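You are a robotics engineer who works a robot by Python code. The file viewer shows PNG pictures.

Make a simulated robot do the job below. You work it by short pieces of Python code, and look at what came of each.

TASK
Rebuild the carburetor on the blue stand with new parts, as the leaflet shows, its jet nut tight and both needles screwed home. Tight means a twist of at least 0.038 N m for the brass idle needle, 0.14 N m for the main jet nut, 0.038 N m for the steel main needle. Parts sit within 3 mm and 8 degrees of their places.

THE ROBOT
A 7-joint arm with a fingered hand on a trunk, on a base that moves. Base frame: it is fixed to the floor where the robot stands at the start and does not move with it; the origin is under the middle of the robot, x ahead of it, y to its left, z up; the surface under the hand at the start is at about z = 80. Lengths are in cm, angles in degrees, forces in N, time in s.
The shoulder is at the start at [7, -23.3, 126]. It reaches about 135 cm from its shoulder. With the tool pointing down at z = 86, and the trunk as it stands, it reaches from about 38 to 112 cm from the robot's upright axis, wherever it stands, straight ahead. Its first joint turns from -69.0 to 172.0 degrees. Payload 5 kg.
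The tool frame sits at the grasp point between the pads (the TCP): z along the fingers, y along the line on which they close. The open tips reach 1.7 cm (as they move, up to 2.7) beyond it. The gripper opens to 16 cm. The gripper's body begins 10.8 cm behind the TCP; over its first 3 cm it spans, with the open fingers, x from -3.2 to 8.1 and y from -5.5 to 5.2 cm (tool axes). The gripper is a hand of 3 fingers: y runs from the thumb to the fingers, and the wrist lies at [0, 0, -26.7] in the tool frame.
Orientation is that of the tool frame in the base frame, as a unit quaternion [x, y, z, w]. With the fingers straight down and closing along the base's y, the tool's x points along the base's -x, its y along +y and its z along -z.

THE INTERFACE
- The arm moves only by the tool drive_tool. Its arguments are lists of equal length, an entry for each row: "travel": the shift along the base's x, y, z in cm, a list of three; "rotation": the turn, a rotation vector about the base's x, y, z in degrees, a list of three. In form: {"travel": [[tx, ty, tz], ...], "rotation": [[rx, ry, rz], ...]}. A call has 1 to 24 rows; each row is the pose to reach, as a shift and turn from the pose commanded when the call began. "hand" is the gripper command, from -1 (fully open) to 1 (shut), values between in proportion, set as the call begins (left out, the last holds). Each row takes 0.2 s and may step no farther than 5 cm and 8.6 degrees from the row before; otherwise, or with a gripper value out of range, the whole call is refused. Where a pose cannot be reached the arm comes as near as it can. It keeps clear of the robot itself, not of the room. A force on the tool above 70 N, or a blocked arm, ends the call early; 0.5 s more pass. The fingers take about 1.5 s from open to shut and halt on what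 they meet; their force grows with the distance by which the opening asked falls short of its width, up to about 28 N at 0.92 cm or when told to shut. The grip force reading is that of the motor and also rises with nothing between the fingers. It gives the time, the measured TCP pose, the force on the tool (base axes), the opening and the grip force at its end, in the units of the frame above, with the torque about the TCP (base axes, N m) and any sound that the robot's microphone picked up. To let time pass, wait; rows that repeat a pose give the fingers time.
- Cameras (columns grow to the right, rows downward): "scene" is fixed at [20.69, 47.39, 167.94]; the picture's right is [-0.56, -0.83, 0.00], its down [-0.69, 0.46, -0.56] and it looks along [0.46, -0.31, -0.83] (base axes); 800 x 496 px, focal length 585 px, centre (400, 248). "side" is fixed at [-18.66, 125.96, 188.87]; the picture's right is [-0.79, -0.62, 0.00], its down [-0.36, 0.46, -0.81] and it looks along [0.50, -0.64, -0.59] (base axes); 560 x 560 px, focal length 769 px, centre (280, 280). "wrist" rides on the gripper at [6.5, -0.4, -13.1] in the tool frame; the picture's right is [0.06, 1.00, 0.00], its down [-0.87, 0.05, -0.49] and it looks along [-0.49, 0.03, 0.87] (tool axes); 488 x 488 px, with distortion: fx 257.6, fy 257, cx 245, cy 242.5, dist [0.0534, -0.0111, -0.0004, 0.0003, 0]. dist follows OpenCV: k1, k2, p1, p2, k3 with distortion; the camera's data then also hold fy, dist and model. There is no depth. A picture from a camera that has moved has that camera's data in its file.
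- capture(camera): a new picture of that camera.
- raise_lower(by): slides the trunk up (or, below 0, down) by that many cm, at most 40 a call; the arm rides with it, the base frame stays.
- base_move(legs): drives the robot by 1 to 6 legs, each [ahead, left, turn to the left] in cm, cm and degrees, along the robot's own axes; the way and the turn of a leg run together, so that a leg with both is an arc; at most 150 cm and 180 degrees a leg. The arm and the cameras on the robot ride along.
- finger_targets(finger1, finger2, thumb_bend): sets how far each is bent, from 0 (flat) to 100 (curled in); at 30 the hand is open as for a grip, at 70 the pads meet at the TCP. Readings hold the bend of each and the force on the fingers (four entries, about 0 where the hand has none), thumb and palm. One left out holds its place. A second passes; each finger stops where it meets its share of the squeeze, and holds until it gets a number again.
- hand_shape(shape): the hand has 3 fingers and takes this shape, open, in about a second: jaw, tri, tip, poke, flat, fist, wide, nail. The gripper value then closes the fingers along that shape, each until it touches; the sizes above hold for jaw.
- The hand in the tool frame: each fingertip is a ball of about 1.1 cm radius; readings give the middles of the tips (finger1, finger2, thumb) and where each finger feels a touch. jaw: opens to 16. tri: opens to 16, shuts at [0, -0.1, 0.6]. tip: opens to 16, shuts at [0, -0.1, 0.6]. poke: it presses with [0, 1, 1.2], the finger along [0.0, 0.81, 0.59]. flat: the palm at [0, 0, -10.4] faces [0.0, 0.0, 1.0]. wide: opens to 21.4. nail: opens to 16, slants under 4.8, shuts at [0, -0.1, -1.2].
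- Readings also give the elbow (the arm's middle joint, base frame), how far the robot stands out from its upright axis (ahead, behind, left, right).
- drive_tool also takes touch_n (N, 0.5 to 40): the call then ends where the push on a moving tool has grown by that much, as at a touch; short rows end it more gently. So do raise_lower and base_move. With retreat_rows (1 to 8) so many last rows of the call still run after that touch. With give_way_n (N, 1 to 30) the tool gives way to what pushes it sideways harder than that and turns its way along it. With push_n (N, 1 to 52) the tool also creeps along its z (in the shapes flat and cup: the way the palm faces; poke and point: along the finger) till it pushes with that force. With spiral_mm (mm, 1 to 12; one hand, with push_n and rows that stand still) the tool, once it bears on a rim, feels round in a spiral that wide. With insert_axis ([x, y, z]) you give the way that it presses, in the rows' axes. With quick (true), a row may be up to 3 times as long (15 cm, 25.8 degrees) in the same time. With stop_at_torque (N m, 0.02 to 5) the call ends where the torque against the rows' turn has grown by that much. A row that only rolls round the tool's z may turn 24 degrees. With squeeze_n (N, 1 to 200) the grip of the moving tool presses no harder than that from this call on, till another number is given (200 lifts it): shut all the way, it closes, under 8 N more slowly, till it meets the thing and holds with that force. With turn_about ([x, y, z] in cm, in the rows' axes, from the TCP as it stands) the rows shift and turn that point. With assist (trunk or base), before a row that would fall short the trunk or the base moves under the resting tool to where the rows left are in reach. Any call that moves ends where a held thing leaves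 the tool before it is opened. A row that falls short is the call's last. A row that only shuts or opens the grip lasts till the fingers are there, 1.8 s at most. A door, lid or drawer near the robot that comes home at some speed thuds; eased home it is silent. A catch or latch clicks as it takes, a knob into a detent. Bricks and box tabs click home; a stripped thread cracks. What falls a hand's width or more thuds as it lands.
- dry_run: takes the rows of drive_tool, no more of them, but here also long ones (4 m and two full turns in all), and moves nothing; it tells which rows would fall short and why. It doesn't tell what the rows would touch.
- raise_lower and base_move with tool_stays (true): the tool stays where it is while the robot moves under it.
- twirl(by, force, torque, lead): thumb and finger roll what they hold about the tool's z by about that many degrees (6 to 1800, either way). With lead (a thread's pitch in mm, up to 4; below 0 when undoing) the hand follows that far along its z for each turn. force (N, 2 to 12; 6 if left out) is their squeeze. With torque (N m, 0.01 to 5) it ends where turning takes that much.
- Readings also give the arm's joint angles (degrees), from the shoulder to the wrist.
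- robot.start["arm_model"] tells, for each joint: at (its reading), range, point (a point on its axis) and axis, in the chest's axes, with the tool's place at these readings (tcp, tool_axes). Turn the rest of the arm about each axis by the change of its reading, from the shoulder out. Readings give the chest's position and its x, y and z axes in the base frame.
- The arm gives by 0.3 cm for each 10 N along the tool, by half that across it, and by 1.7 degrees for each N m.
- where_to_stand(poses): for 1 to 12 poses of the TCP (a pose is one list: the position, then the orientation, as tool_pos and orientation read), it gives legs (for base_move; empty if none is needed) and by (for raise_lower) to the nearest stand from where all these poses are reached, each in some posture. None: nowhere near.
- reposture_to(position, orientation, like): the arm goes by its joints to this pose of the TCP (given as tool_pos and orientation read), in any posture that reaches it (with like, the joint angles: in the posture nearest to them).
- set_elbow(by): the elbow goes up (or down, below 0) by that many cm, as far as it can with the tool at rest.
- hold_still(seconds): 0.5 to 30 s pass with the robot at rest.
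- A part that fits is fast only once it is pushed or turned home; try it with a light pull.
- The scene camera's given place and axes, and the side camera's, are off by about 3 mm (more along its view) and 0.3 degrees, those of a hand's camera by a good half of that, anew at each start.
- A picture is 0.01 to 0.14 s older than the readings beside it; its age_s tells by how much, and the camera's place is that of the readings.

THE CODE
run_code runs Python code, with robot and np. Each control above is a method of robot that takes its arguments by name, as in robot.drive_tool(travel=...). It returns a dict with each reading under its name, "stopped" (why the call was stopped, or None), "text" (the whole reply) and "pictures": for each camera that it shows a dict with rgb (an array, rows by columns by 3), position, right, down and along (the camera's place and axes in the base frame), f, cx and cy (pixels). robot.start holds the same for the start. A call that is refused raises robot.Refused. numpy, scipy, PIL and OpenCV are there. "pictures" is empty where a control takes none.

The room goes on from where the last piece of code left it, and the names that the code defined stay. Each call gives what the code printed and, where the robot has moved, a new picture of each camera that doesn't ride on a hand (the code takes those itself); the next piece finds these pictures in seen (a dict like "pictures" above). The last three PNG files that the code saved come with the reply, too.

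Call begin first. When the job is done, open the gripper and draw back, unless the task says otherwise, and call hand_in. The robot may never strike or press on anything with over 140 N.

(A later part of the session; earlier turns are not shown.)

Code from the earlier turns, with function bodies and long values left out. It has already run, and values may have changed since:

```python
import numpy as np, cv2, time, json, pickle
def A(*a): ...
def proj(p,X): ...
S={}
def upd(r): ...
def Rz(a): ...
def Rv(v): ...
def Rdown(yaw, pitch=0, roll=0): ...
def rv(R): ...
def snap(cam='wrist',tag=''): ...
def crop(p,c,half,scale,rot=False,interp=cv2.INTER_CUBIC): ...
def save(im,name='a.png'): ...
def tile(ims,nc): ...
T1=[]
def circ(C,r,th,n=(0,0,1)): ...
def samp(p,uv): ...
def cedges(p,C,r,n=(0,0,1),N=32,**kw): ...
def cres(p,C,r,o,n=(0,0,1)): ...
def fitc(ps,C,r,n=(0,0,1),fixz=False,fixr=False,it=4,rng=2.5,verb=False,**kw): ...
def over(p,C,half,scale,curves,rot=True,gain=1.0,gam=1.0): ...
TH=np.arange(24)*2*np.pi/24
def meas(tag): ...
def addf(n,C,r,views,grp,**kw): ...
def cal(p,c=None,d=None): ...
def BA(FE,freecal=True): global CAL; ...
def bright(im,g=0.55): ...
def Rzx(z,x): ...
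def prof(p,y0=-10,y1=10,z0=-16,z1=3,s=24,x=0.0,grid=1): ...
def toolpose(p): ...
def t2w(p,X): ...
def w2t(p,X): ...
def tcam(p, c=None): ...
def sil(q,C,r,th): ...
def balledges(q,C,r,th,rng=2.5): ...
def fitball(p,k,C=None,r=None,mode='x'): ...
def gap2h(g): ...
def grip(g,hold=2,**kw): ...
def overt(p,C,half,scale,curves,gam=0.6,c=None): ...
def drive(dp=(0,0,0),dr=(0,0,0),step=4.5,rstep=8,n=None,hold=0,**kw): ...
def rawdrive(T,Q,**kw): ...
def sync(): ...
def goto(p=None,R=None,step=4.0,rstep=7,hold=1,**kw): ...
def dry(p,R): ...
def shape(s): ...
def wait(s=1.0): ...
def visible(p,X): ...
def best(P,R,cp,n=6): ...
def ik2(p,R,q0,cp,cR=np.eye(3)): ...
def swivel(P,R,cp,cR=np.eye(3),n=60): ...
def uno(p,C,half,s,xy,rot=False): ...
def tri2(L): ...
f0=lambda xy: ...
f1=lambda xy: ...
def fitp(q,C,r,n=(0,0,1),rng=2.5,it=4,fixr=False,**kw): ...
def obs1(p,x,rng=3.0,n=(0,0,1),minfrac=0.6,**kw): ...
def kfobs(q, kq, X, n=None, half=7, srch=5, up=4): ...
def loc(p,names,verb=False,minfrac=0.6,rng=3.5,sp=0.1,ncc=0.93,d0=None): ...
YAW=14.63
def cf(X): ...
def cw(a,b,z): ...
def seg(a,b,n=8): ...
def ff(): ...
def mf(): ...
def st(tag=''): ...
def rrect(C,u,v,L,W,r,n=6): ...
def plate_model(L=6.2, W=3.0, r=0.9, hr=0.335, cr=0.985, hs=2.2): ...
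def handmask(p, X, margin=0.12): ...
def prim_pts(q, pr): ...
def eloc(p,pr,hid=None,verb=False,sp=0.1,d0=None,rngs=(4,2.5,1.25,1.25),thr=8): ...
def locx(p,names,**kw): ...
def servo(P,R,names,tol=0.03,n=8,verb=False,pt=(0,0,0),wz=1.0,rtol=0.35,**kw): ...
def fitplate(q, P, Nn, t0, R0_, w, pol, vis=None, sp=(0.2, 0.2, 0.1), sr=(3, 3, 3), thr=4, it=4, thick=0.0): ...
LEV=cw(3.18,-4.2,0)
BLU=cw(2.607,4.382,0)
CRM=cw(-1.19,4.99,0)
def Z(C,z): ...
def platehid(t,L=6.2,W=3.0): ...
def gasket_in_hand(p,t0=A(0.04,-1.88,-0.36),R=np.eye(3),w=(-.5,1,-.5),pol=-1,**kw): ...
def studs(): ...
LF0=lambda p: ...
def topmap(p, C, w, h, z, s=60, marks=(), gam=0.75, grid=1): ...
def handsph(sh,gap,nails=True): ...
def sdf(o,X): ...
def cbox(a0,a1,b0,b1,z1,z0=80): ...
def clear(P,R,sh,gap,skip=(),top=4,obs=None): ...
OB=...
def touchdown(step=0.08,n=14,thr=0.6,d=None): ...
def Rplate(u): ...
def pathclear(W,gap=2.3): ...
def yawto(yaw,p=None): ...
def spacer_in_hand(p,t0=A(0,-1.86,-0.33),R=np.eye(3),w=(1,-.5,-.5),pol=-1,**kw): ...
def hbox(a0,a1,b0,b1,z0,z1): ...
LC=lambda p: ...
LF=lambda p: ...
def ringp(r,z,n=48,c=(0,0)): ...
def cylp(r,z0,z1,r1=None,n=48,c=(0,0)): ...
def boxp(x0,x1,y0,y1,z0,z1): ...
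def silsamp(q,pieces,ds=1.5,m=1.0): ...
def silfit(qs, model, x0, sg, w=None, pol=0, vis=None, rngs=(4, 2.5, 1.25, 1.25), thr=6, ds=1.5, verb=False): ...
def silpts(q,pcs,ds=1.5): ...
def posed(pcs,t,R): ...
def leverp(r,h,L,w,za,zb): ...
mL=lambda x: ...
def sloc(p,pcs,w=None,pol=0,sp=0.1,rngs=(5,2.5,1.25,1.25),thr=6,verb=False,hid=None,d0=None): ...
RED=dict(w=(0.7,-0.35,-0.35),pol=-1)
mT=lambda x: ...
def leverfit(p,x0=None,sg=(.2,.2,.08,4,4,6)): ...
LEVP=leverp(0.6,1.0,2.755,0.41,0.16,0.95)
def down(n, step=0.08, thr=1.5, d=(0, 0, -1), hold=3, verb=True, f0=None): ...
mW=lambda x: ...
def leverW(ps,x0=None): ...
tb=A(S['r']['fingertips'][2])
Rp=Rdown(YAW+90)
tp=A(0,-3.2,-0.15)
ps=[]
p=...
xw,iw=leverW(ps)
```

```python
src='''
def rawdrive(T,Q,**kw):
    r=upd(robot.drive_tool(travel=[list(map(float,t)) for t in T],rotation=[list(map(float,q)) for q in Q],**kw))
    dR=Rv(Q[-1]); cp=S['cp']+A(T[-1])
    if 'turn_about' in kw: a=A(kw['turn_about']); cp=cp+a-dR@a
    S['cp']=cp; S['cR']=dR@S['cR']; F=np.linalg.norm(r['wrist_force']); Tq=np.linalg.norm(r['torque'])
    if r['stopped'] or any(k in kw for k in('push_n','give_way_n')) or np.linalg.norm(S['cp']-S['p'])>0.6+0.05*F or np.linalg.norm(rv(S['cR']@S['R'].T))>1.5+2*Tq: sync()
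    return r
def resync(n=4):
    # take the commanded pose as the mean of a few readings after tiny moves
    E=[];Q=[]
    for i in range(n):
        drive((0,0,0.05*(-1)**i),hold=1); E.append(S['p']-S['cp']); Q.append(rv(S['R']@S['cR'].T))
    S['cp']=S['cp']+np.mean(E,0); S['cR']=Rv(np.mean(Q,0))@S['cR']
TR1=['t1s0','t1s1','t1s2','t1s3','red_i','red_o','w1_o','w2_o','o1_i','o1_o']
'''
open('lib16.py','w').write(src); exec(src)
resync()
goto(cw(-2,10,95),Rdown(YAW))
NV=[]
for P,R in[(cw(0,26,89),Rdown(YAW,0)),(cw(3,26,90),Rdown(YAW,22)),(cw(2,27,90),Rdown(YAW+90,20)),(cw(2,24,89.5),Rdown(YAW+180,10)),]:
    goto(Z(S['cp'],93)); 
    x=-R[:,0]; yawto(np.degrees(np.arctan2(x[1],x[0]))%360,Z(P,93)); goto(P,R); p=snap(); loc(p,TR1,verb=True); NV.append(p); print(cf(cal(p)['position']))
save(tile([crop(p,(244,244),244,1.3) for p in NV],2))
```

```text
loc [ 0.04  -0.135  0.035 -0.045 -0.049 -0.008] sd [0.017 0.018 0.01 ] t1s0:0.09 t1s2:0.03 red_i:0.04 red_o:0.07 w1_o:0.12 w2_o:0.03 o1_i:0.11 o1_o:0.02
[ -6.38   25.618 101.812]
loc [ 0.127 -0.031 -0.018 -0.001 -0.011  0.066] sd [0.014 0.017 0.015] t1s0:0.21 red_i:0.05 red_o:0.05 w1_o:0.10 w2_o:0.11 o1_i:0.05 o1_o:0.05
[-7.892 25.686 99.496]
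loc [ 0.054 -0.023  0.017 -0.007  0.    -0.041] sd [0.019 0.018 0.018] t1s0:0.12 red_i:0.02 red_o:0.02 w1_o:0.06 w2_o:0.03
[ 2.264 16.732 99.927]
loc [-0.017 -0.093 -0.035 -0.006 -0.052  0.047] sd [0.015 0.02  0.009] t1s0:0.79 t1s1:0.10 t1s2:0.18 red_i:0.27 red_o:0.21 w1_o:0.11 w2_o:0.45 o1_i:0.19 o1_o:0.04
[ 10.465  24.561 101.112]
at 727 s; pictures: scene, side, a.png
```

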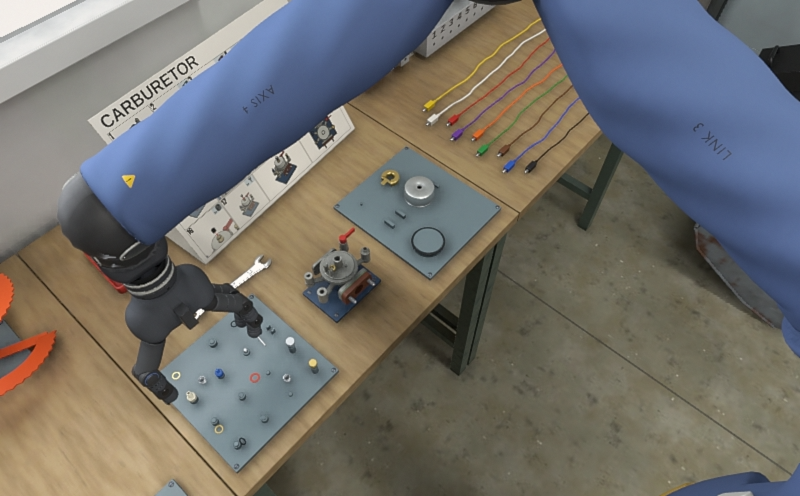

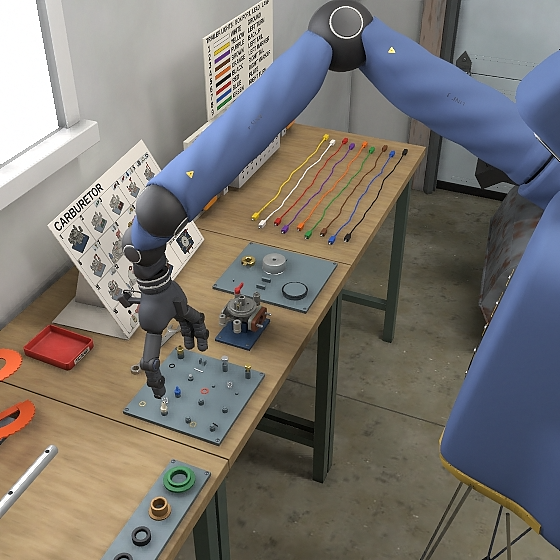

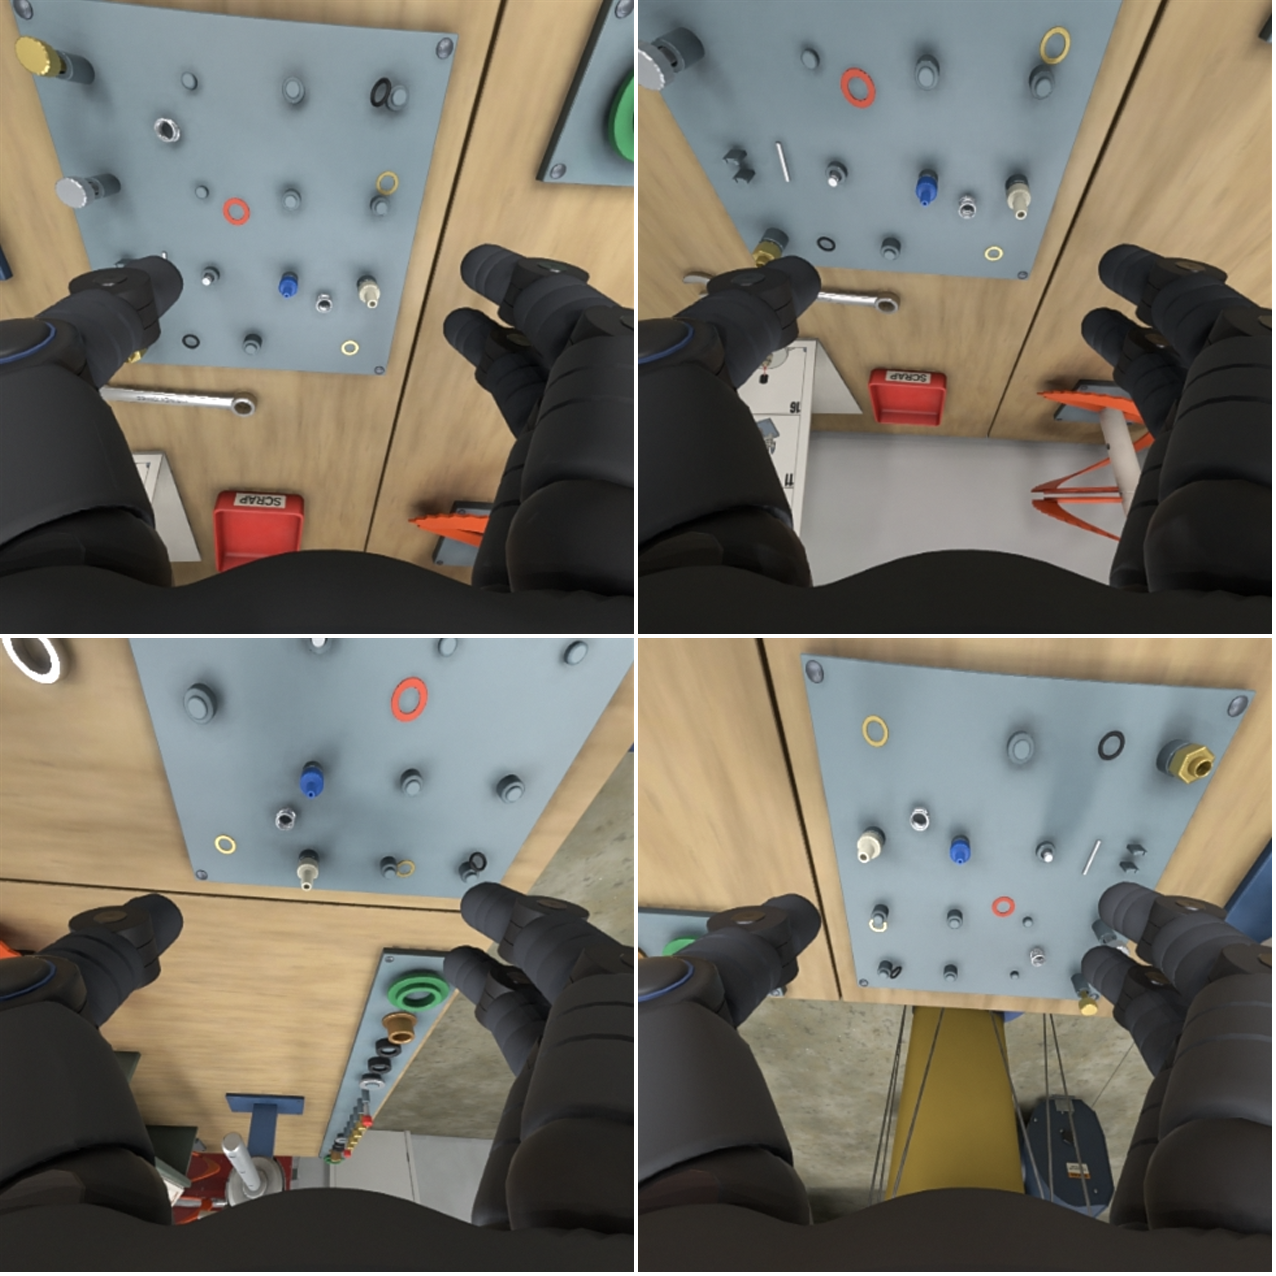

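```python
goto(Z(S['cp'],94)); yawto(YAW,cw(4,26,94))
for P,R in[(cw(8,26,88.5),Rdown(YAW,45)),(cw(8,17,88.5),Rdown(YAW,45)),(cw(2,27,88.5),Rdown(YAW,45)),(cw(1,17,89.5),Rdown(YAW,45))]:
    goto(P,R,step=3); p=snap(); loc(p,TR1,verb=True); NV.append(p); print(cf(cal(p)['position']),S['r']['joint angles'])
save(tile([crop(p,(244,150),(244,150),1.4) for p in NV[4:]],2))
save(tile([over(p,A(64.6,54.1,82.3),(70,45),4.2,[],gam=0.8) for p in NV[:7] if p is not NV[5]],2),'b.png')
```

```text
loc [-0.032  0.094 -0.078 -0.005  0.026  0.018] sd [0.015 0.021 0.017] t1s0:0.24 w1_o:0.15 o1_i:0.13 o1_o:0.12
[-5.706 25.722 93.136] [112.7, -11.7, -116.6, 106.7, -64.3, -30.9, 103.8]
loc [-0.055 -0.042  0.055 -0.019  0.005  0.087] sd [0.017 0.015 0.017] t1s0:0.35 t1s1:0.08 w1_o:0.09 o1_i:0.10 o1_o:0.03
[-5.684 16.75  93.05 ] [113.5, -3.3, -119.8, 113.1, -60.5, -34.2, 100.1]
loc [ 0.002  0.085 -0.084 -0.026  0.028  0.073] sd [0.007 0.012 0.012] t1s0:0.24 red_i:0.12 red_o:0.07 w2_o:0.07 o1_i:0.17 o1_o:0.01
[-11.736  26.719  92.962] [113.9, -14.7, -115.5, 112.6, -69.7, -31.9, 113.7]
loc [-0.043 -0.011  0.113 -0.012 -0.001  0.066] sd [0.01  0.012 0.018] t1s0:0.08 t1s1:0.13 red_i:0.07 red_o:0.03 w1_o:0.07 o1_i:0.12 o1_o:0.06
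[-12.767  16.575  94.039] [115.4, -4.9, -118.2, 121.6, -67.2, -35.7, 111.4]
at 740 s; pictures: scene, side, a.png, b.png
```

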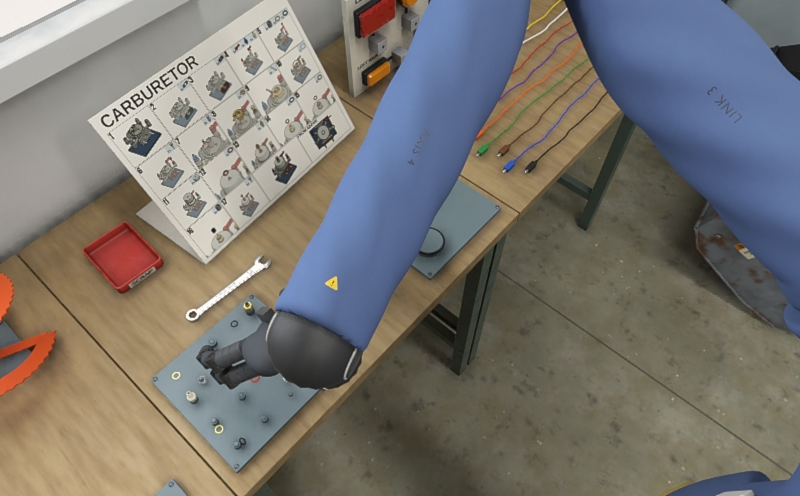

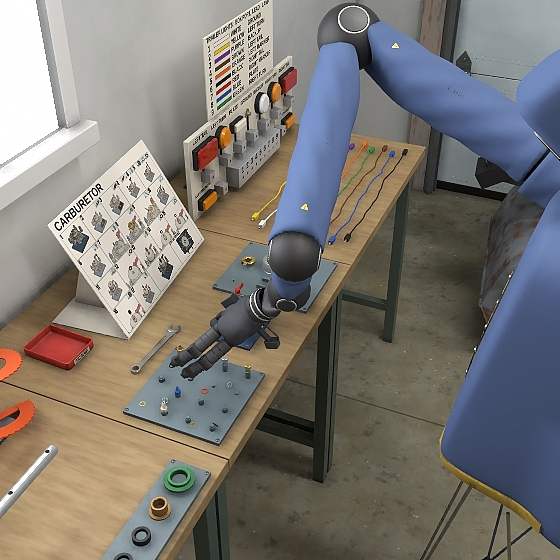

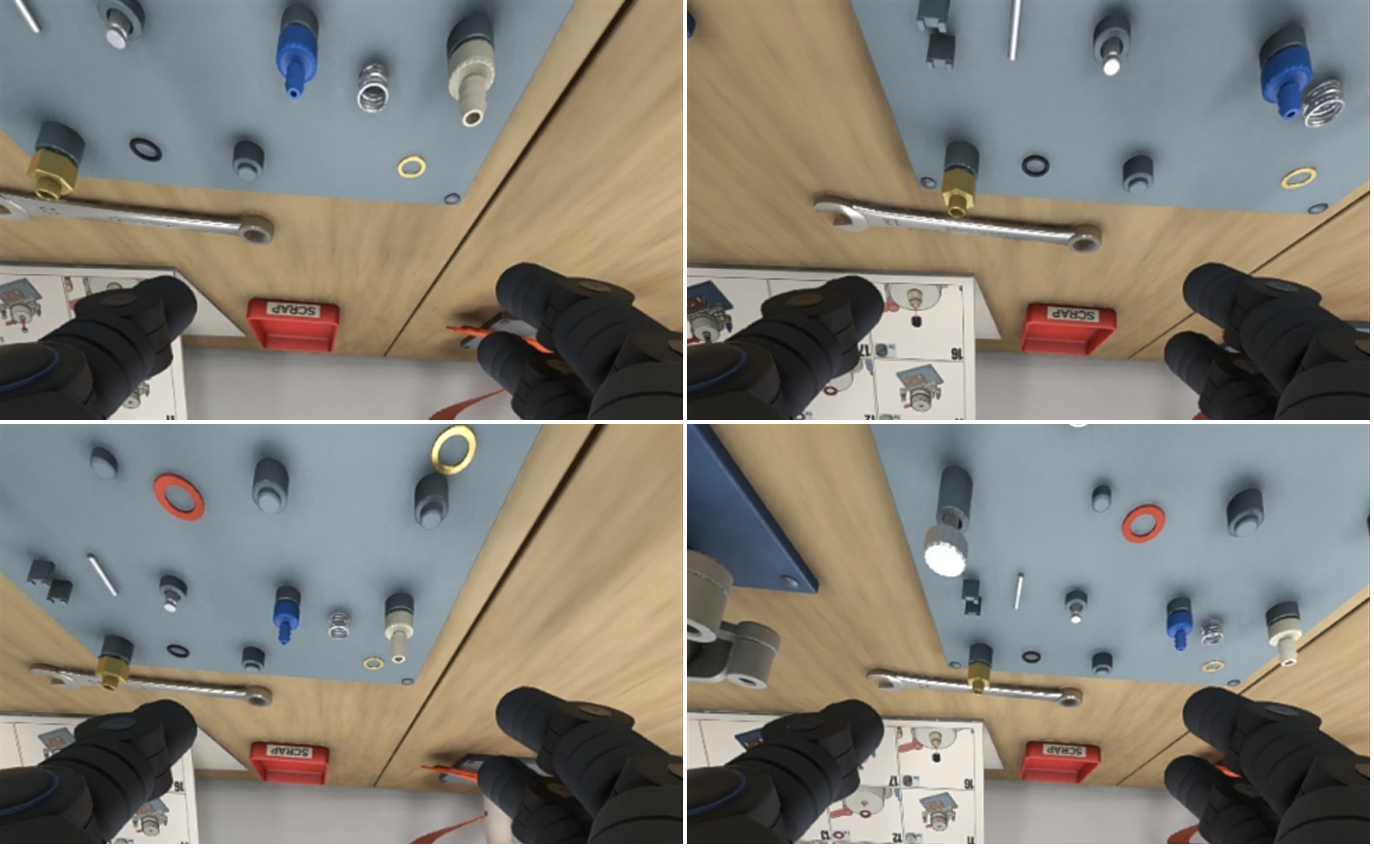

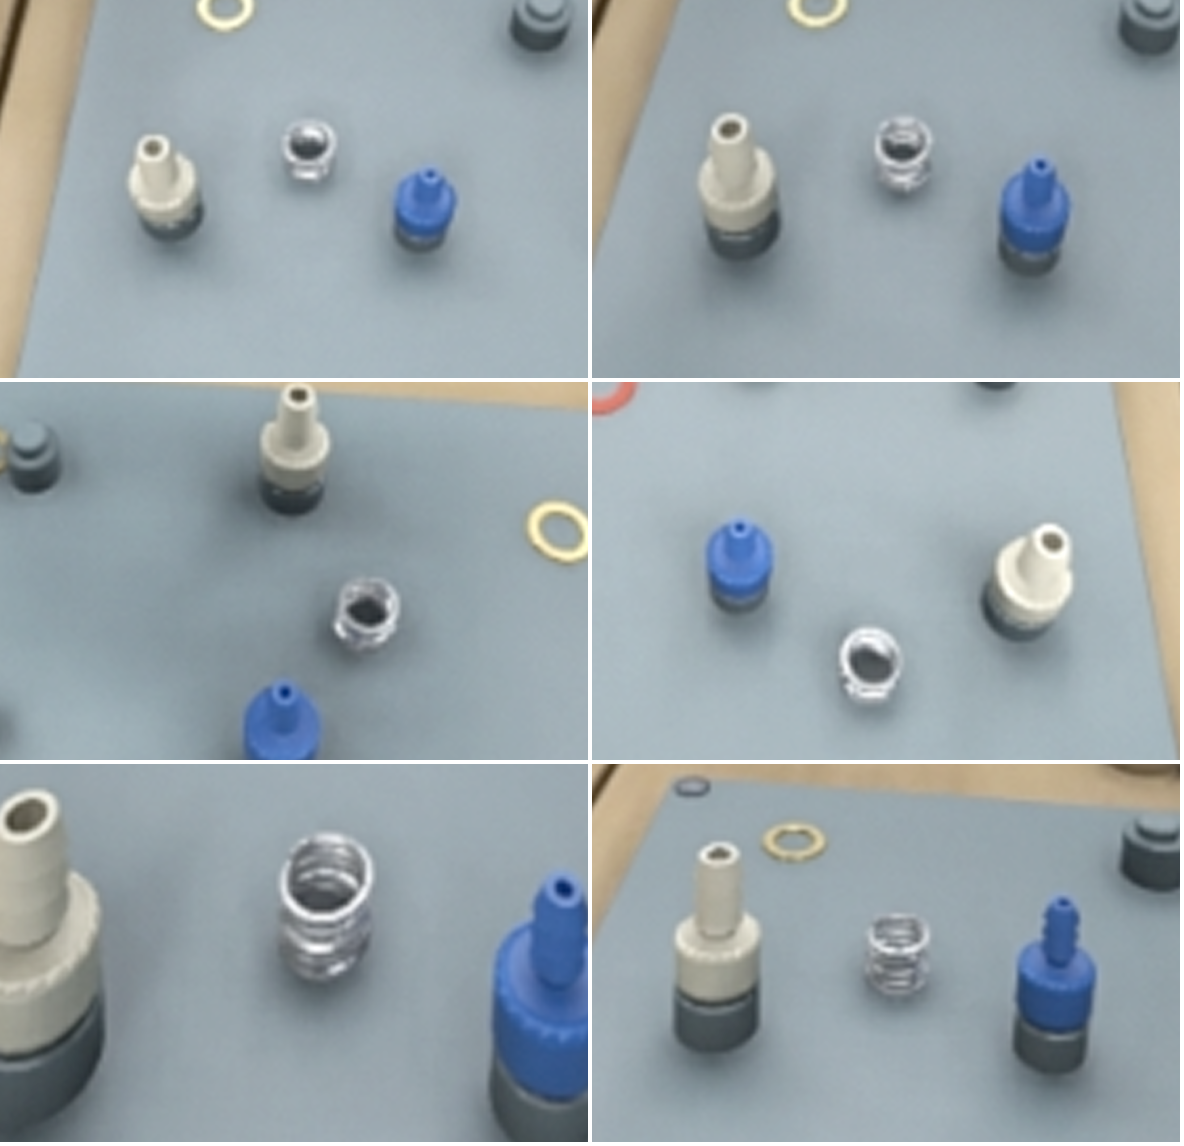

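```python
def nipm(x): return posed([cylp(x[2],80.9,x[3],n=32),cylp(x[4],x[3]+0.08,x[5],n=32),cylp(x[6],x[5],x[7]-0.25,n=24),cylp(x[6],x[7]-0.25,x[7],x[8],n=24)],(x[0],x[1],0),np.eye(3))
def goodv(ps,C,m=15):
    o=[]
    for p in ps:
        q=cal(p); u=proj(q,A(C))
        if (A(C)-q['position'])@q['along']>4 and u.min()>m and u.max()<488-m and u[1]<400 and not handmask(p,w2t(p,A(C)),0.8)[0]: o.append(p)
    return o
NIP={}
ims=[]
for n,x0 in[('cream',[63.87,56.58,0.58,81.75,0.6,82.6,0.32,83.88,0.27]),('blue',[65.15,51.6,0.5,81.7,0.52,82.5,0.24,83.55,0.17])]:
    ps=goodv(NV,A(x0[0],x0[1],82.5)); qs=[cal(p) for p in ps]
    x,inf=silfit(qs,nipm,x0,[.15,.15,.1,.1,.1,.15,.08,.15,.08],verb=True); NIP[n]=x; print(cf(A(x[0],x[1],0)))
    for p,q in list(zip(ps,qs))[1:7]:
        D=np.linalg.norm(q['position']-A(x[0],x[1],82.4)); h=1.9*257/D*1.15
        ims.append(over(p,A(x[0],x[1],82.4),(h*0.62,h),160/h,[silpts(q,nipm(x),2.5)],gam=0.8))
save(tile(ims,6))
save(topmap(NV[0],cw(0,22,80.9),22,22,80.9,s=45),'b.png')
```

```text
silfit [63.862 56.593  0.67  81.636  0.636 82.504  0.356 83.803  0.226] 
  sd [0.002 0.002 0.002 0.025 0.002 0.007 0.003 0.01  0.01 ] n 502 inl 373 med 0.20
[ 2.664 29.392  0.   ]
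silfit [65.164 51.552  0.565 81.668  0.592 82.381  0.263 83.484  0.075] 
  sd [0.001 0.001 0.001 0.019 0.001 0.005 0.002 0.007 0.008] n 548 inl 484 med 0.16
[ 2.65  24.185  0.   ]
at 740 s; pictures: a.png, b.png
```

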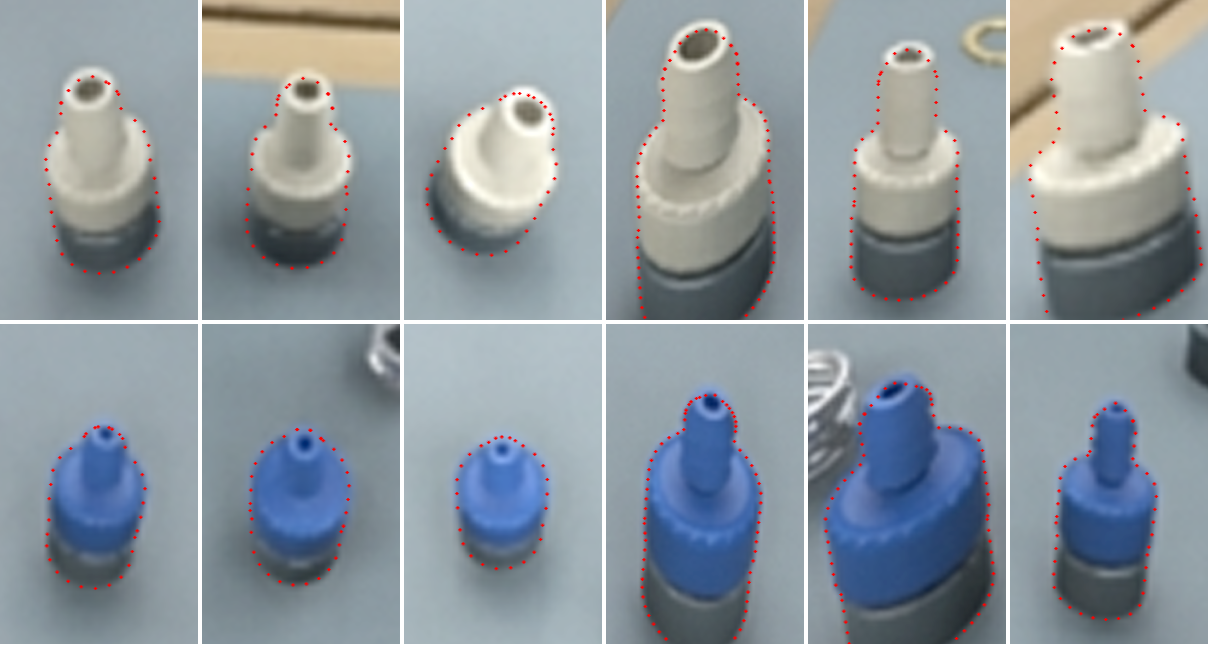

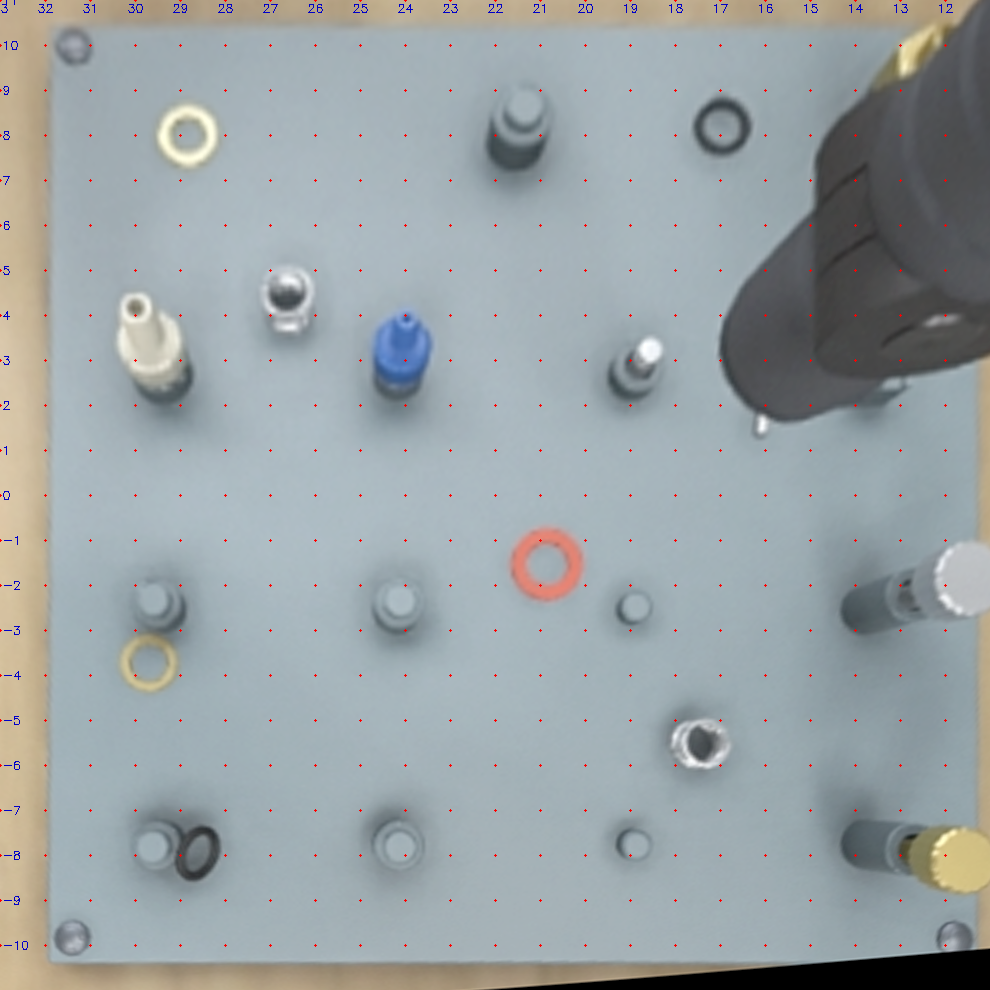

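```python
def pegm(x): return posed([cylp(x[2],80.9,x[3],n=28),cylp(x[4],x[3],x[5],n=24)],(x[0],x[1],0),np.eye(3))
def cylm(x): return posed([cylp(x[2],80.9,x[3],n=28)],(x[0],x[1],0),np.eye(3))
PEG={}; ims=[]
AV=NV+list(T1)
for n,ab,m,x0 in[('p1',(7.85,21.5),pegm,[.6,81.8,.35,82.1]),('p2',(-2.55,29.4),pegm,[.55,81.8,.33,82.1]),('p3',(-2.55,24.15),pegm,[.55,81.8,.33,82.1]),('p4',(-2.55,18.9),cylm,[.35,81.5]),('p5',(-7.75,29.4),pegm,[.55,81.8,.33,82.1]),('p6',(-7.75,24.15),pegm,[.55,81.8,.33,82.1]),('p7',(-7.75,18.9),cylm,[.35,81.5]),('sp1',(4.1,26.65),cylm,[.55,81.9]),('sp2',(-5.55,17.65),cylm,[.55,81.9]),('fn',(2.65,18.9),pegm,[.5,81.45,.27,82.3])]:
    C=cw(*ab,81.5); ps=goodv(AV,C); qs=[cal(p) for p in ps]
    x,inf=silfit(qs,m,np.r_[C[:2],x0],[.15,.15]+[.1,.2]*(len(x0)//2),thr=5); PEG[n]=x; print(n,cf(A(x[0],x[1],0))[:2],x[2:],inf['n'],inf['inl'])
    k=np.argsort([-np.linalg.norm(proj(q,C+A(0,0,.5))-proj(q,C-A(0,0,.5))) for q in qs])[:2]
    for i in k:
        p,q=ps[i],qs[i]; D=np.linalg.norm(q['position']-C); h=1.45*257/D*1.15
        ims.append(over(p,C,h,110/h,[silpts(q,m(x),2.5)],gam=0.8))
save(tile(ims,6))
```

```text
p1 [ 7.836 21.561] [ 0.649 81.473  0.329 82.046] 459 350
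p2 [-2.534 29.392] [ 0.543 81.74   0.28  82.089] 355 271
p3 [-2.551 24.186] [ 0.548 81.269  0.301 81.99 ] 365 264
p4 [-2.546 18.984] [ 0.25 81.33] 159 122
p5 [-7.638 29.342] [ 0.437 81.933  0.425 82.032] 121 68
p6 [-7.671 24.081] [ 0.423 81.962  0.438 81.939] 180 108
p7 [-7.757 18.999] [ 0.251 81.305] 96 61
sp1 [ 4.08  26.586] [ 0.417 81.75 ] 347 143
sp2 [-5.57  17.673] [ 0.413 81.47 ] 159 82
fn [ 2.638 18.984] [ 0.55  81.108  0.218 82.176] 363 254
at 740 s; pictures: a.png
```

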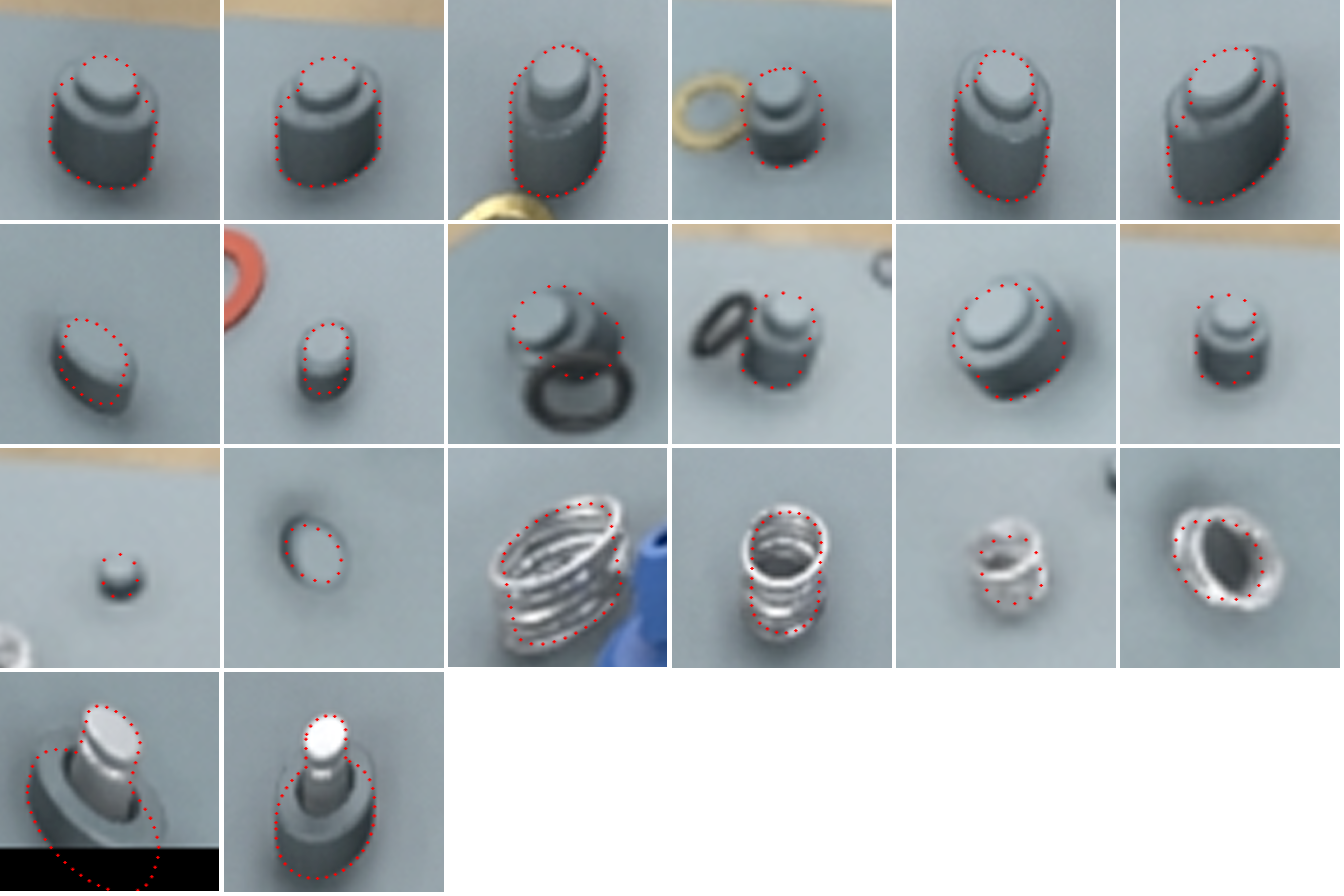

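```python
for n,ab,r,z in[('p1',(7.84,21.56),.65,82.05),('p2',(-2.55,29.39),.55,82.1),('p3',(-2.55,24.18),.55,82.05),('p4',(-2.55,18.98),.35,81.55),('p5',(-7.75,29.39),.55,82.1),('p6',(-7.75,24.18),.55,82.05),('p7',(-7.75,18.98),.35,81.55),('sp1',(4.08,26.59),.53,81.9),('sp2',(-5.55,17.65),.53,81.9),('fnH',(2.64,18.98),.55,81.45),('fn',(2.64,18.98),.24,82.2),('nut',(7.84,13.78),.76,83.9),('steelN',(-2.55,13.78),.74,84.25),('brassN',(-7.75,13.78),.74,84.25),('cH',(2.66,29.39),.67,81.66),('bH',(2.65,24.18),.57,81.68),('cB',(2.66,29.39),.63,82.5),('bB',(2.65,24.18),.59,82.4),('cN',(2.66,29.39),.36,83.88),('bN',(2.65,24.18),.27,83.52)]: OB[n]=('cyl',cw(*ab,0),r,z)
OB['cradle']=cbox(1.8,3.5,13.4,14.15,81.7)
def scan(C,pt,sh,gap,skip,yaws=range(-90,236,15),top=2):
    for y in yaws:
        R=Rdown(y); print(y,clear(A(C)-R@A(pt),R,sh,gap,skip=skip,top=top))
Cb=Z(NIP['blue'][:3],0); Cc=Z(NIP['cream'][:3],0)
def best(C,pt,sh,gap,skip,yaws=range(-90,236,15)):
    return ' '.join('%d:%.2f%s'%(y,*clear(A(C)-Rdown(y)@A(pt),Rdown(y),sh,gap,skip=skip,top=1)[0][:2]) for y in yaws)
print('blue pick nail',best(Z(Cb,82.12),(0,0.56,-1.18),'nail',1.6,('tray1','bench','bH','bB','bN')))
print('blue place nail',best(Z(BLU,87.3),(0,0.56,-1.18),'nail',1.2,('pBLU',)))
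print('blue pick tip',best(Z(Cb,82.25),(0,0.56,0.62),'tip',1.6,('tray1','bench','bH','bB','bN')))
print('blue place tip',best(Z(BLU,87.3),(0,0.56,0.62),'tip',1.2,('pBLU',)))
OB['bluC']=('cyl',BLU,0.59,87.5); OB['bluN']=('cyl',BLU,0.27,88.62)
print('cream pick tip',best(Z(Cc,82.27),(0,0.56,0.62),'tip',1.6,('tray1','bench','cH','cB','cN','bB','bN')))
print('cream place tip',best(Z(CRM,87.35),(0,0.56,0.62),'tip',1.2,('pCRM',)))
OB.pop('bluC'); OB.pop('bluN')
```

```text
blue pick nail -90:-0.24sp1 -75:-0.59sp1 -60:-0.67sp1 -45:-0.59sp1 -30:-0.31sp1 -15:-0.39cN 0:-0.66cN 15:-0.63sp1 30:-0.68cN 45:-0.55sp1 60:-0.17sp1 75:-0.29p1 90:-0.05p1 105:0.71p3 120:0.11p3 135:-0.29sp1 150:-0.80sp1 165:-0.83sp1 180:-0.75sp1 195:-1.44cN 210:-0.35cB 225:0.29fn
blue place nail -90:-0.32pCRM -75:-0.28pCRM -60:-0.48rim -45:-1.18fork -30:-1.56fork -15:-1.82tube 0:-1.05deck 15:-0.80rim 30:-0.39rim 45:-0.19bflange 60:-0.04bflange 75:-0.36rim 90:-0.65rim 105:-0.78fork 120:-1.40fork 135:-1.23seat 150:-1.17tube 165:-1.44fork 180:-1.31seat 195:-0.81deck 210:-0.81deck 225:-0.78rim
blue pick tip -90:-0.19sp1 -75:-0.51sp1 -60:-0.55sp1 -45:-0.30sp1 -30:0.06sp1 -15:0.34cN 0:-0.00sp1 15:-0.35sp1 30:-0.57sp1 45:-0.48sp1 60:-0.13sp1 75:0.35sp1 90:0.85sp1 105:0.97sp1 120:0.37sp1 135:-0.24sp1 150:-0.69sp1 165:-0.72sp1 180:-0.65sp1 195:-0.15sp1 210:0.38cN 225:1.06sp1
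blue place tip -90:-0.20pCRM -75:-0.19bflange -60:-0.44rim -45:-1.15fork -30:-1.50fork -15:-1.03deck 0:-0.90rim 15:-0.82rim 30:-0.36rim 45:-0.23bflange 60:-0.06bflange 75:-0.36rim 90:-0.65rim 105:-0.79fork 120:-1.49fork 135:-0.93fork 150:-0.54fork 165:-1.07fork 180:-1.28fork 195:-0.66fork 210:-0.77rim 225:-0.78rim
cream pick tip -90:-0.30sp1 -75:-0.16sp1 -60:0.21sp1 -45:0.68sp1 -30:1.19sp1 -15:1.08sp1 0:0.44sp1 15:-0.17sp1 30:-0.63sp1 45:-0.69sp1 60:-0.45sp1 75:0.11sp1 90:0.74sp1 105:1.37sp1 120:0.95sp1 135:0.45sp1 150:0.01sp1 165:-0.26sp1 180:-0.25sp1 195:-0.06sp1 210:0.33sp1 225:0.58sp1
cream place tip -90:-0.71rim -75:-0.56rim -60:-0.47bluN -45:-0.25bluN -30:-0.16flange -15:-0.42rim 0:-0.81rim 15:-0.89deck 30:-1.50fork 45:-1.48fork 60:-0.81fork 75:-0.28rim 90:-0.63bluN 105:-0.52bluN 120:-0.33rim 135:-0.62rim 150:-0.73rim 165:-0.90fork 180:-1.36fork 195:-1.43fork 210:-0.82fork 225:-0.84fork
at 740 s; pictures: none, as the robot has not moved
```

```python
def lowest(C,pt,sh,gaps,skip,yaws,z0=87,m=0.08,tilts=((0,0),)):
    o=[]
    for y in yaws:
        R=Rdown(y); z=z0
        while True:
            c=min(clear(Z(C,z)-R@A(pt),R,sh,g,skip=skip,top=1)[0] for g in gaps)
            if c[0]>m: break
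            z+=0.05; last=c
        o.append('%d:%.2f%s'%(y,z,c[1]+str(c[2])))
    return ' '.join(o)
print({k:OB[k] for k in('fork','bflange','rim','deck','pBLU','pCRM','flange')})
ys=list(range(-95,-50,5))+list(range(25,85,5))
print('blue tip',lowest(BLU,(0,0.56,0.62),'tip',(0.1,0.9),(),ys))
print('blue nail',lowest(BLU,(0,0.56,-1.18),'nail',(0.1,0.9),(),ys))
OB['bluC']=('cyl',BLU,0.59,87.5); OB['bluN']=('cyl',BLU,0.27,88.62)
ys=list(range(-70,-5,5))+list(range(65,140,5))
print('cream tip',lowest(CRM,(0,0.56,0.62),'tip',(0.1,0.9),(),ys))
OB.pop('bluC'); OB.pop('bluN')
print('cream first',lowest(CRM,(0,0.56,0.62),'tip',(0.1,0.9),(),ys))
OB['crmC']=('cyl',CRM,0.63,87.6); OB['crmN']=('cyl',CRM,0.36,88.97)
ys=list(range(-95,-50,5))+list(range(25,85,5))
print('blue second',lowest(BLU,(0,0.56,0.62),'tip',(0.1,0.9),(),ys))
OB.pop('crmC'); OB.pop('crmN')
```

```text
{'fork': ('box', array([68.166, 29.562, 88.3  ]), 14.63, (0.75, 0.3999999999999999, 1.2999999999999972)), 'bflange': ('box', array([72.047, 28.353, 84.875]), 14.63, (0.25, 2.75, 1.5750000000000028)), 'rim': ('cyl', array([68.709, 27.482,  0.   ]), 3.08, 87.13, 83), 'deck': ('cyl', array([68.709, 27.482,  0.   ]), 2.58, 87.42, 83), 'pBLU': ('cyl', array([70.124, 32.38 ,  0.   ]), 0.68, 86.76, 84), 'pCRM': ('cyl', array([66.297, 32.01 ,  0.   ]), 0.78, 86.76, 84), 'flange': ('box', array([65.298, 26.592, 84.875]), 14.63, (0.8249999999999997, 3.2, 1.5750000000000028))}
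blue tip -95:88.00rim1 -90:87.90rim1 -85:87.75bflange1 -80:87.75bflange1 -75:87.75bflange1 -70:87.75bflange1 -65:88.10fork2 -60:89.75fork2 -55:90.20fork2 25:88.35rim2 30:88.00rim2 35:87.80rim2 40:87.75bflange2 45:87.75bflange2 50:87.75bflange2 55:87.80rim0 60:87.95rim0 65:88.05fork0 70:89.95fork0 75:90.05fork0 80:90.25fork0
blue nail -95:88.25rim1 -90:87.90rim1 -85:87.75rim1 -80:87.70pCRM2 -75:87.65pCRM2 -70:87.65rim2 -65:89.50fork2 -60:90.00fork2 -55:90.25fork2 25:88.10rim2 30:88.00rim2 35:87.80rim2 40:87.60bflange2 45:87.60bflange2 50:87.60rim0 55:87.80rim0 60:88.20rim0 65:88.25fork0 70:89.95fork0 75:90.05fork0 80:90.25fork0
cream tip -70:90.10fork1 -65:89.95fork1 -60:88.35rim1 -55:88.05rim1 -50:88.05bluN1 -45:88.00bluN1 -40:87.80bluN1 -35:87.75flange2 -30:87.75flange2 -25:87.75flange2 -20:87.90rim2 -15:88.05rim2 -10:88.40rim2 65:90.25fork2 70:90.00fork2 75:89.40fork2 80:88.20bluN2 85:88.50bluN2 90:88.65bluN2 95:88.70bluN2 100:88.70bluN2 105:88.50bluN2 110:88.30bluN2 115:89.70fork0 120:90.10fork0 125:90.20fork0 130:90.30fork0 135:90.35fork0
cream first -70:90.10fork1 -65:89.95fork1 -60:88.35rim1 -55:88.05rim1 -50:87.95rim1 -45:87.85rim1 -40:87.75flange2 -35:87.75flange2 -30:87.75flange2 -25:87.75flange2 -20:87.90rim2 -15:88.05rim2 -10:88.40rim2 65:90.25fork2 70:90.00fork2 75:89.40fork2 80:87.75rim2 85:87.55pCRM0 90:87.55pCRM0 95:87.60rim0 100:87.80rim0 105:87.95rim0 110:88.00rim0 115:89.70fork0 120:90.10fork0 125:90.20fork0 130:90.30fork0 135:90.35fork0
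blue second -95:89.05crmN2 -90:89.15crmN2 -85:89.20crmN2 -80:89.20crmN2 -75:89.05crmN2 -70:88.80crmN2 -65:88.40crmN2 -60:89.75fork2 -55:90.20fork2 25:88.35rim2 30:88.00rim2 35:87.80rim2 40:87.75bflange2 45:87.75crmN0 50:88.30crmN0 55:88.45crmN0 60:88.50crmN0 65:88.50fork0 70:89.95fork0 75:90.05fork0 80:90.25fork0
at 740 s; pictures: none, as the robot has not moved
```

```python
goto(cw(1,20,95),Rdown(YAW)); shape('tip'); grip(1.6); Rg=Rdown(100); pt=A(0,0.5,0.62)
yawto(100,Z(Cc,90)-Rg@pt); goto(Z(Cc,86.5)-Rg@pt,Rg)
NW=nipm(NIP['cream'])
LT1=lambda p:loc(p,TR1+['creamN_i'],minfrac=0.7)
p=servo(Z(Cc,85.6),Rg,LT1,pt=pt,tol=0.04,wz=0.5,verb=True)
d1=p['d'].copy(); sloc(p,NW,verb=True); print(d1)
save(over(p,Z(Cc,82.5),110,4,[p['eX']],gam=0.8))
```

```text
servo [ 0.16  -0.112 -0.798] [ 0.171  0.15  -0.079] 5
 servo [-0.07  -0.006  0.088] [ 0.19   0.164 -0.106] 5
 servo [-0.008  0.016 -0.008] [ 0.173  0.186 -0.11 ] 5
servo end [-0.008  0.016 -0.008] [ 0.173  0.186 -0.11 ] it 2 n 5
sloc [-0.021 -0.073  0.003 -0.01  -0.004  0.002] n 42 inl 32 med 0.15
[-0.022 -0.064 -0.027 -0.009 -0.05   0.043]
at 752 s; pictures: scene, side, a.png
```

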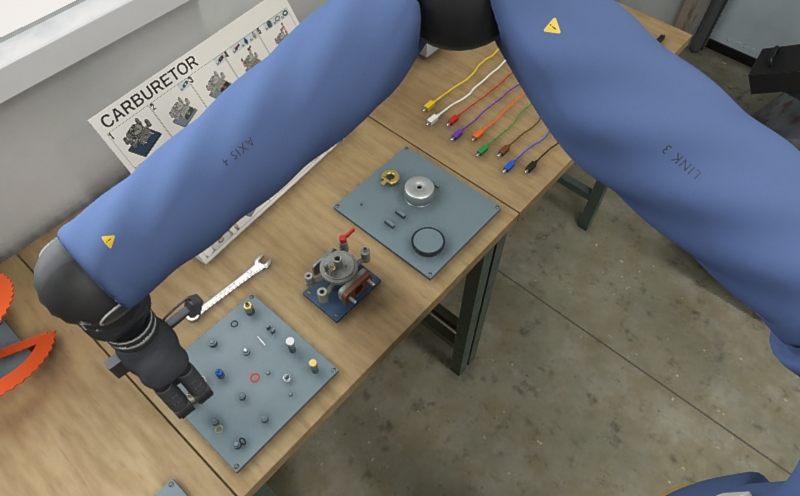

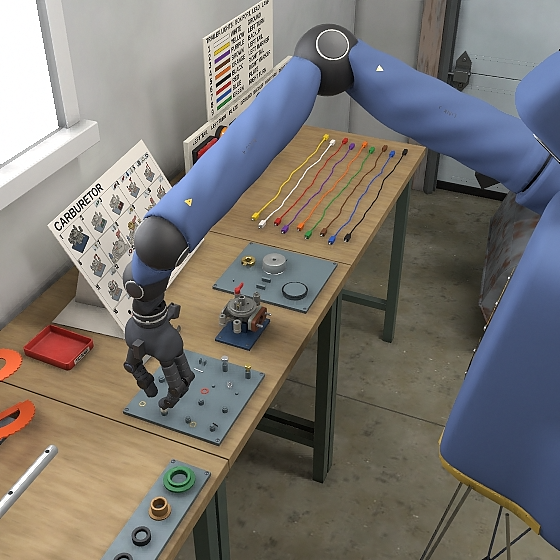

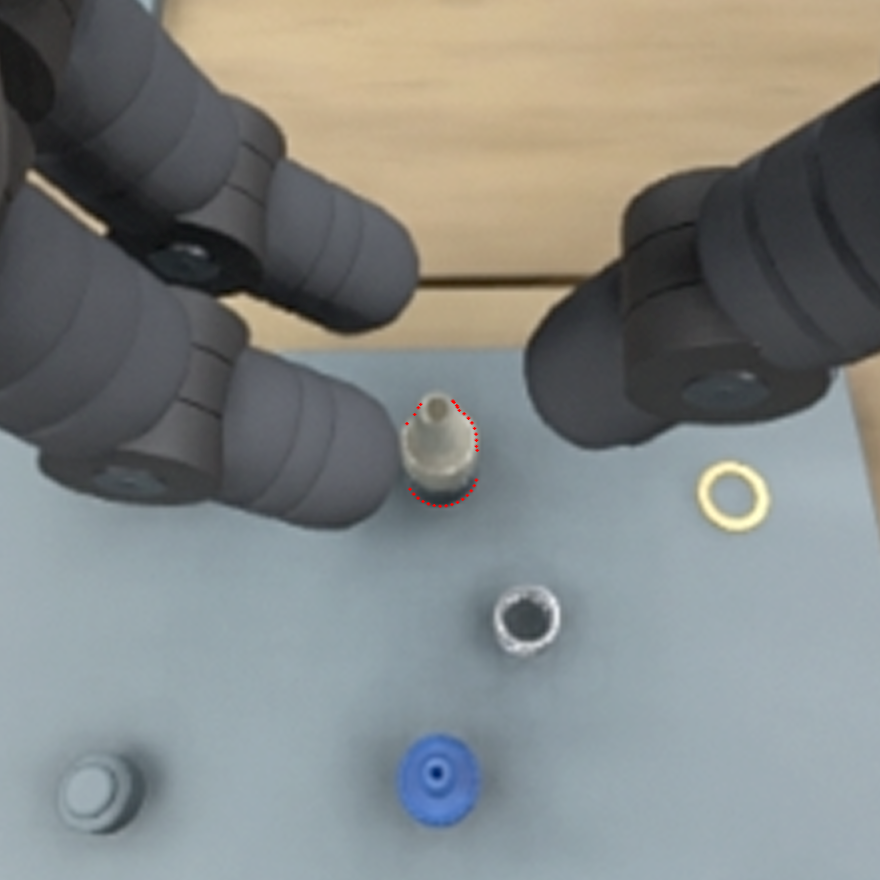

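```python
drive((0,0,-2.9),step=0.7,hold=1); st()
p=servo(Z(Cc,82.3),Rg,LT1,pt=pt,tol=0.035,verb=True); st()
pa=p
r=drive(hand=1.0,hold=8,squeeze_n=3); st('shut')
pb=snap(); LT1(pb)
save(tile([over(p,Z(Cc,82.5),55,5.5,[silpts(cal(p),NW,3)],gam=0.7) for p in(pa,pb)],2))
```

```text
z 83.38 gap 1.57 gf 0.1 ff [0.0, 0.1, 0.0, 0.0, 0.0, 0.1] F [0.3, -0.2, -0.4] T [-0.02, 0.01, -0.02] tips [[1.51, 1.86, 0.58], [-1.46, 1.96, 0.58], [0.0, -2.01, 0.44]]  
 servo [ 0.001  0.067 -0.418] [ 0.12   0.156 -0.094] 3
 servo [-0.077 -0.081  0.011] [ 0.146  0.173 -0.122] 3
 servo [-0.062 -0.062 -0.012] [-0.518  0.006 -0.045] 3
 servo [ 0.013 -0.015  0.008] [ 0.111  0.055 -0.078] 3
servo end [ 0.013 -0.015  0.008] [ 0.111  0.055 -0.078] it 3 n 3
 z 83.01 gap 1.57 gf 0.1 ff [0.0, 0.0, 0.0, 0.1, 0.1, 0.0] F [-1.1, 0.4, 0.3] T [-0.01, 0.02, 0.01] tips [[1.51, 1.86, 0.58], [-1.46, 1.96, 0.58], [0.0, -2.01, 0.44]]  
shut z 83.05 gap 0.01 gf 2.7 ff [1.0, 1.7, 0.0, 0.1, 4.6, 0.0] F [1.29, 0.25, 0.34] T [0.0, -0.01, 0.03] tips [[1.46, 0.95, 0.56], [-1.52, 0.97, 0.68], [0.03, -1.0, 0.57]]  {'touch': [[0.62, 0.85, 0.59], [-0.62, 0.77, 0.62], [0.04, 0.08, 0.63]]}
at 757 s; pictures: scene, side, a.png
```

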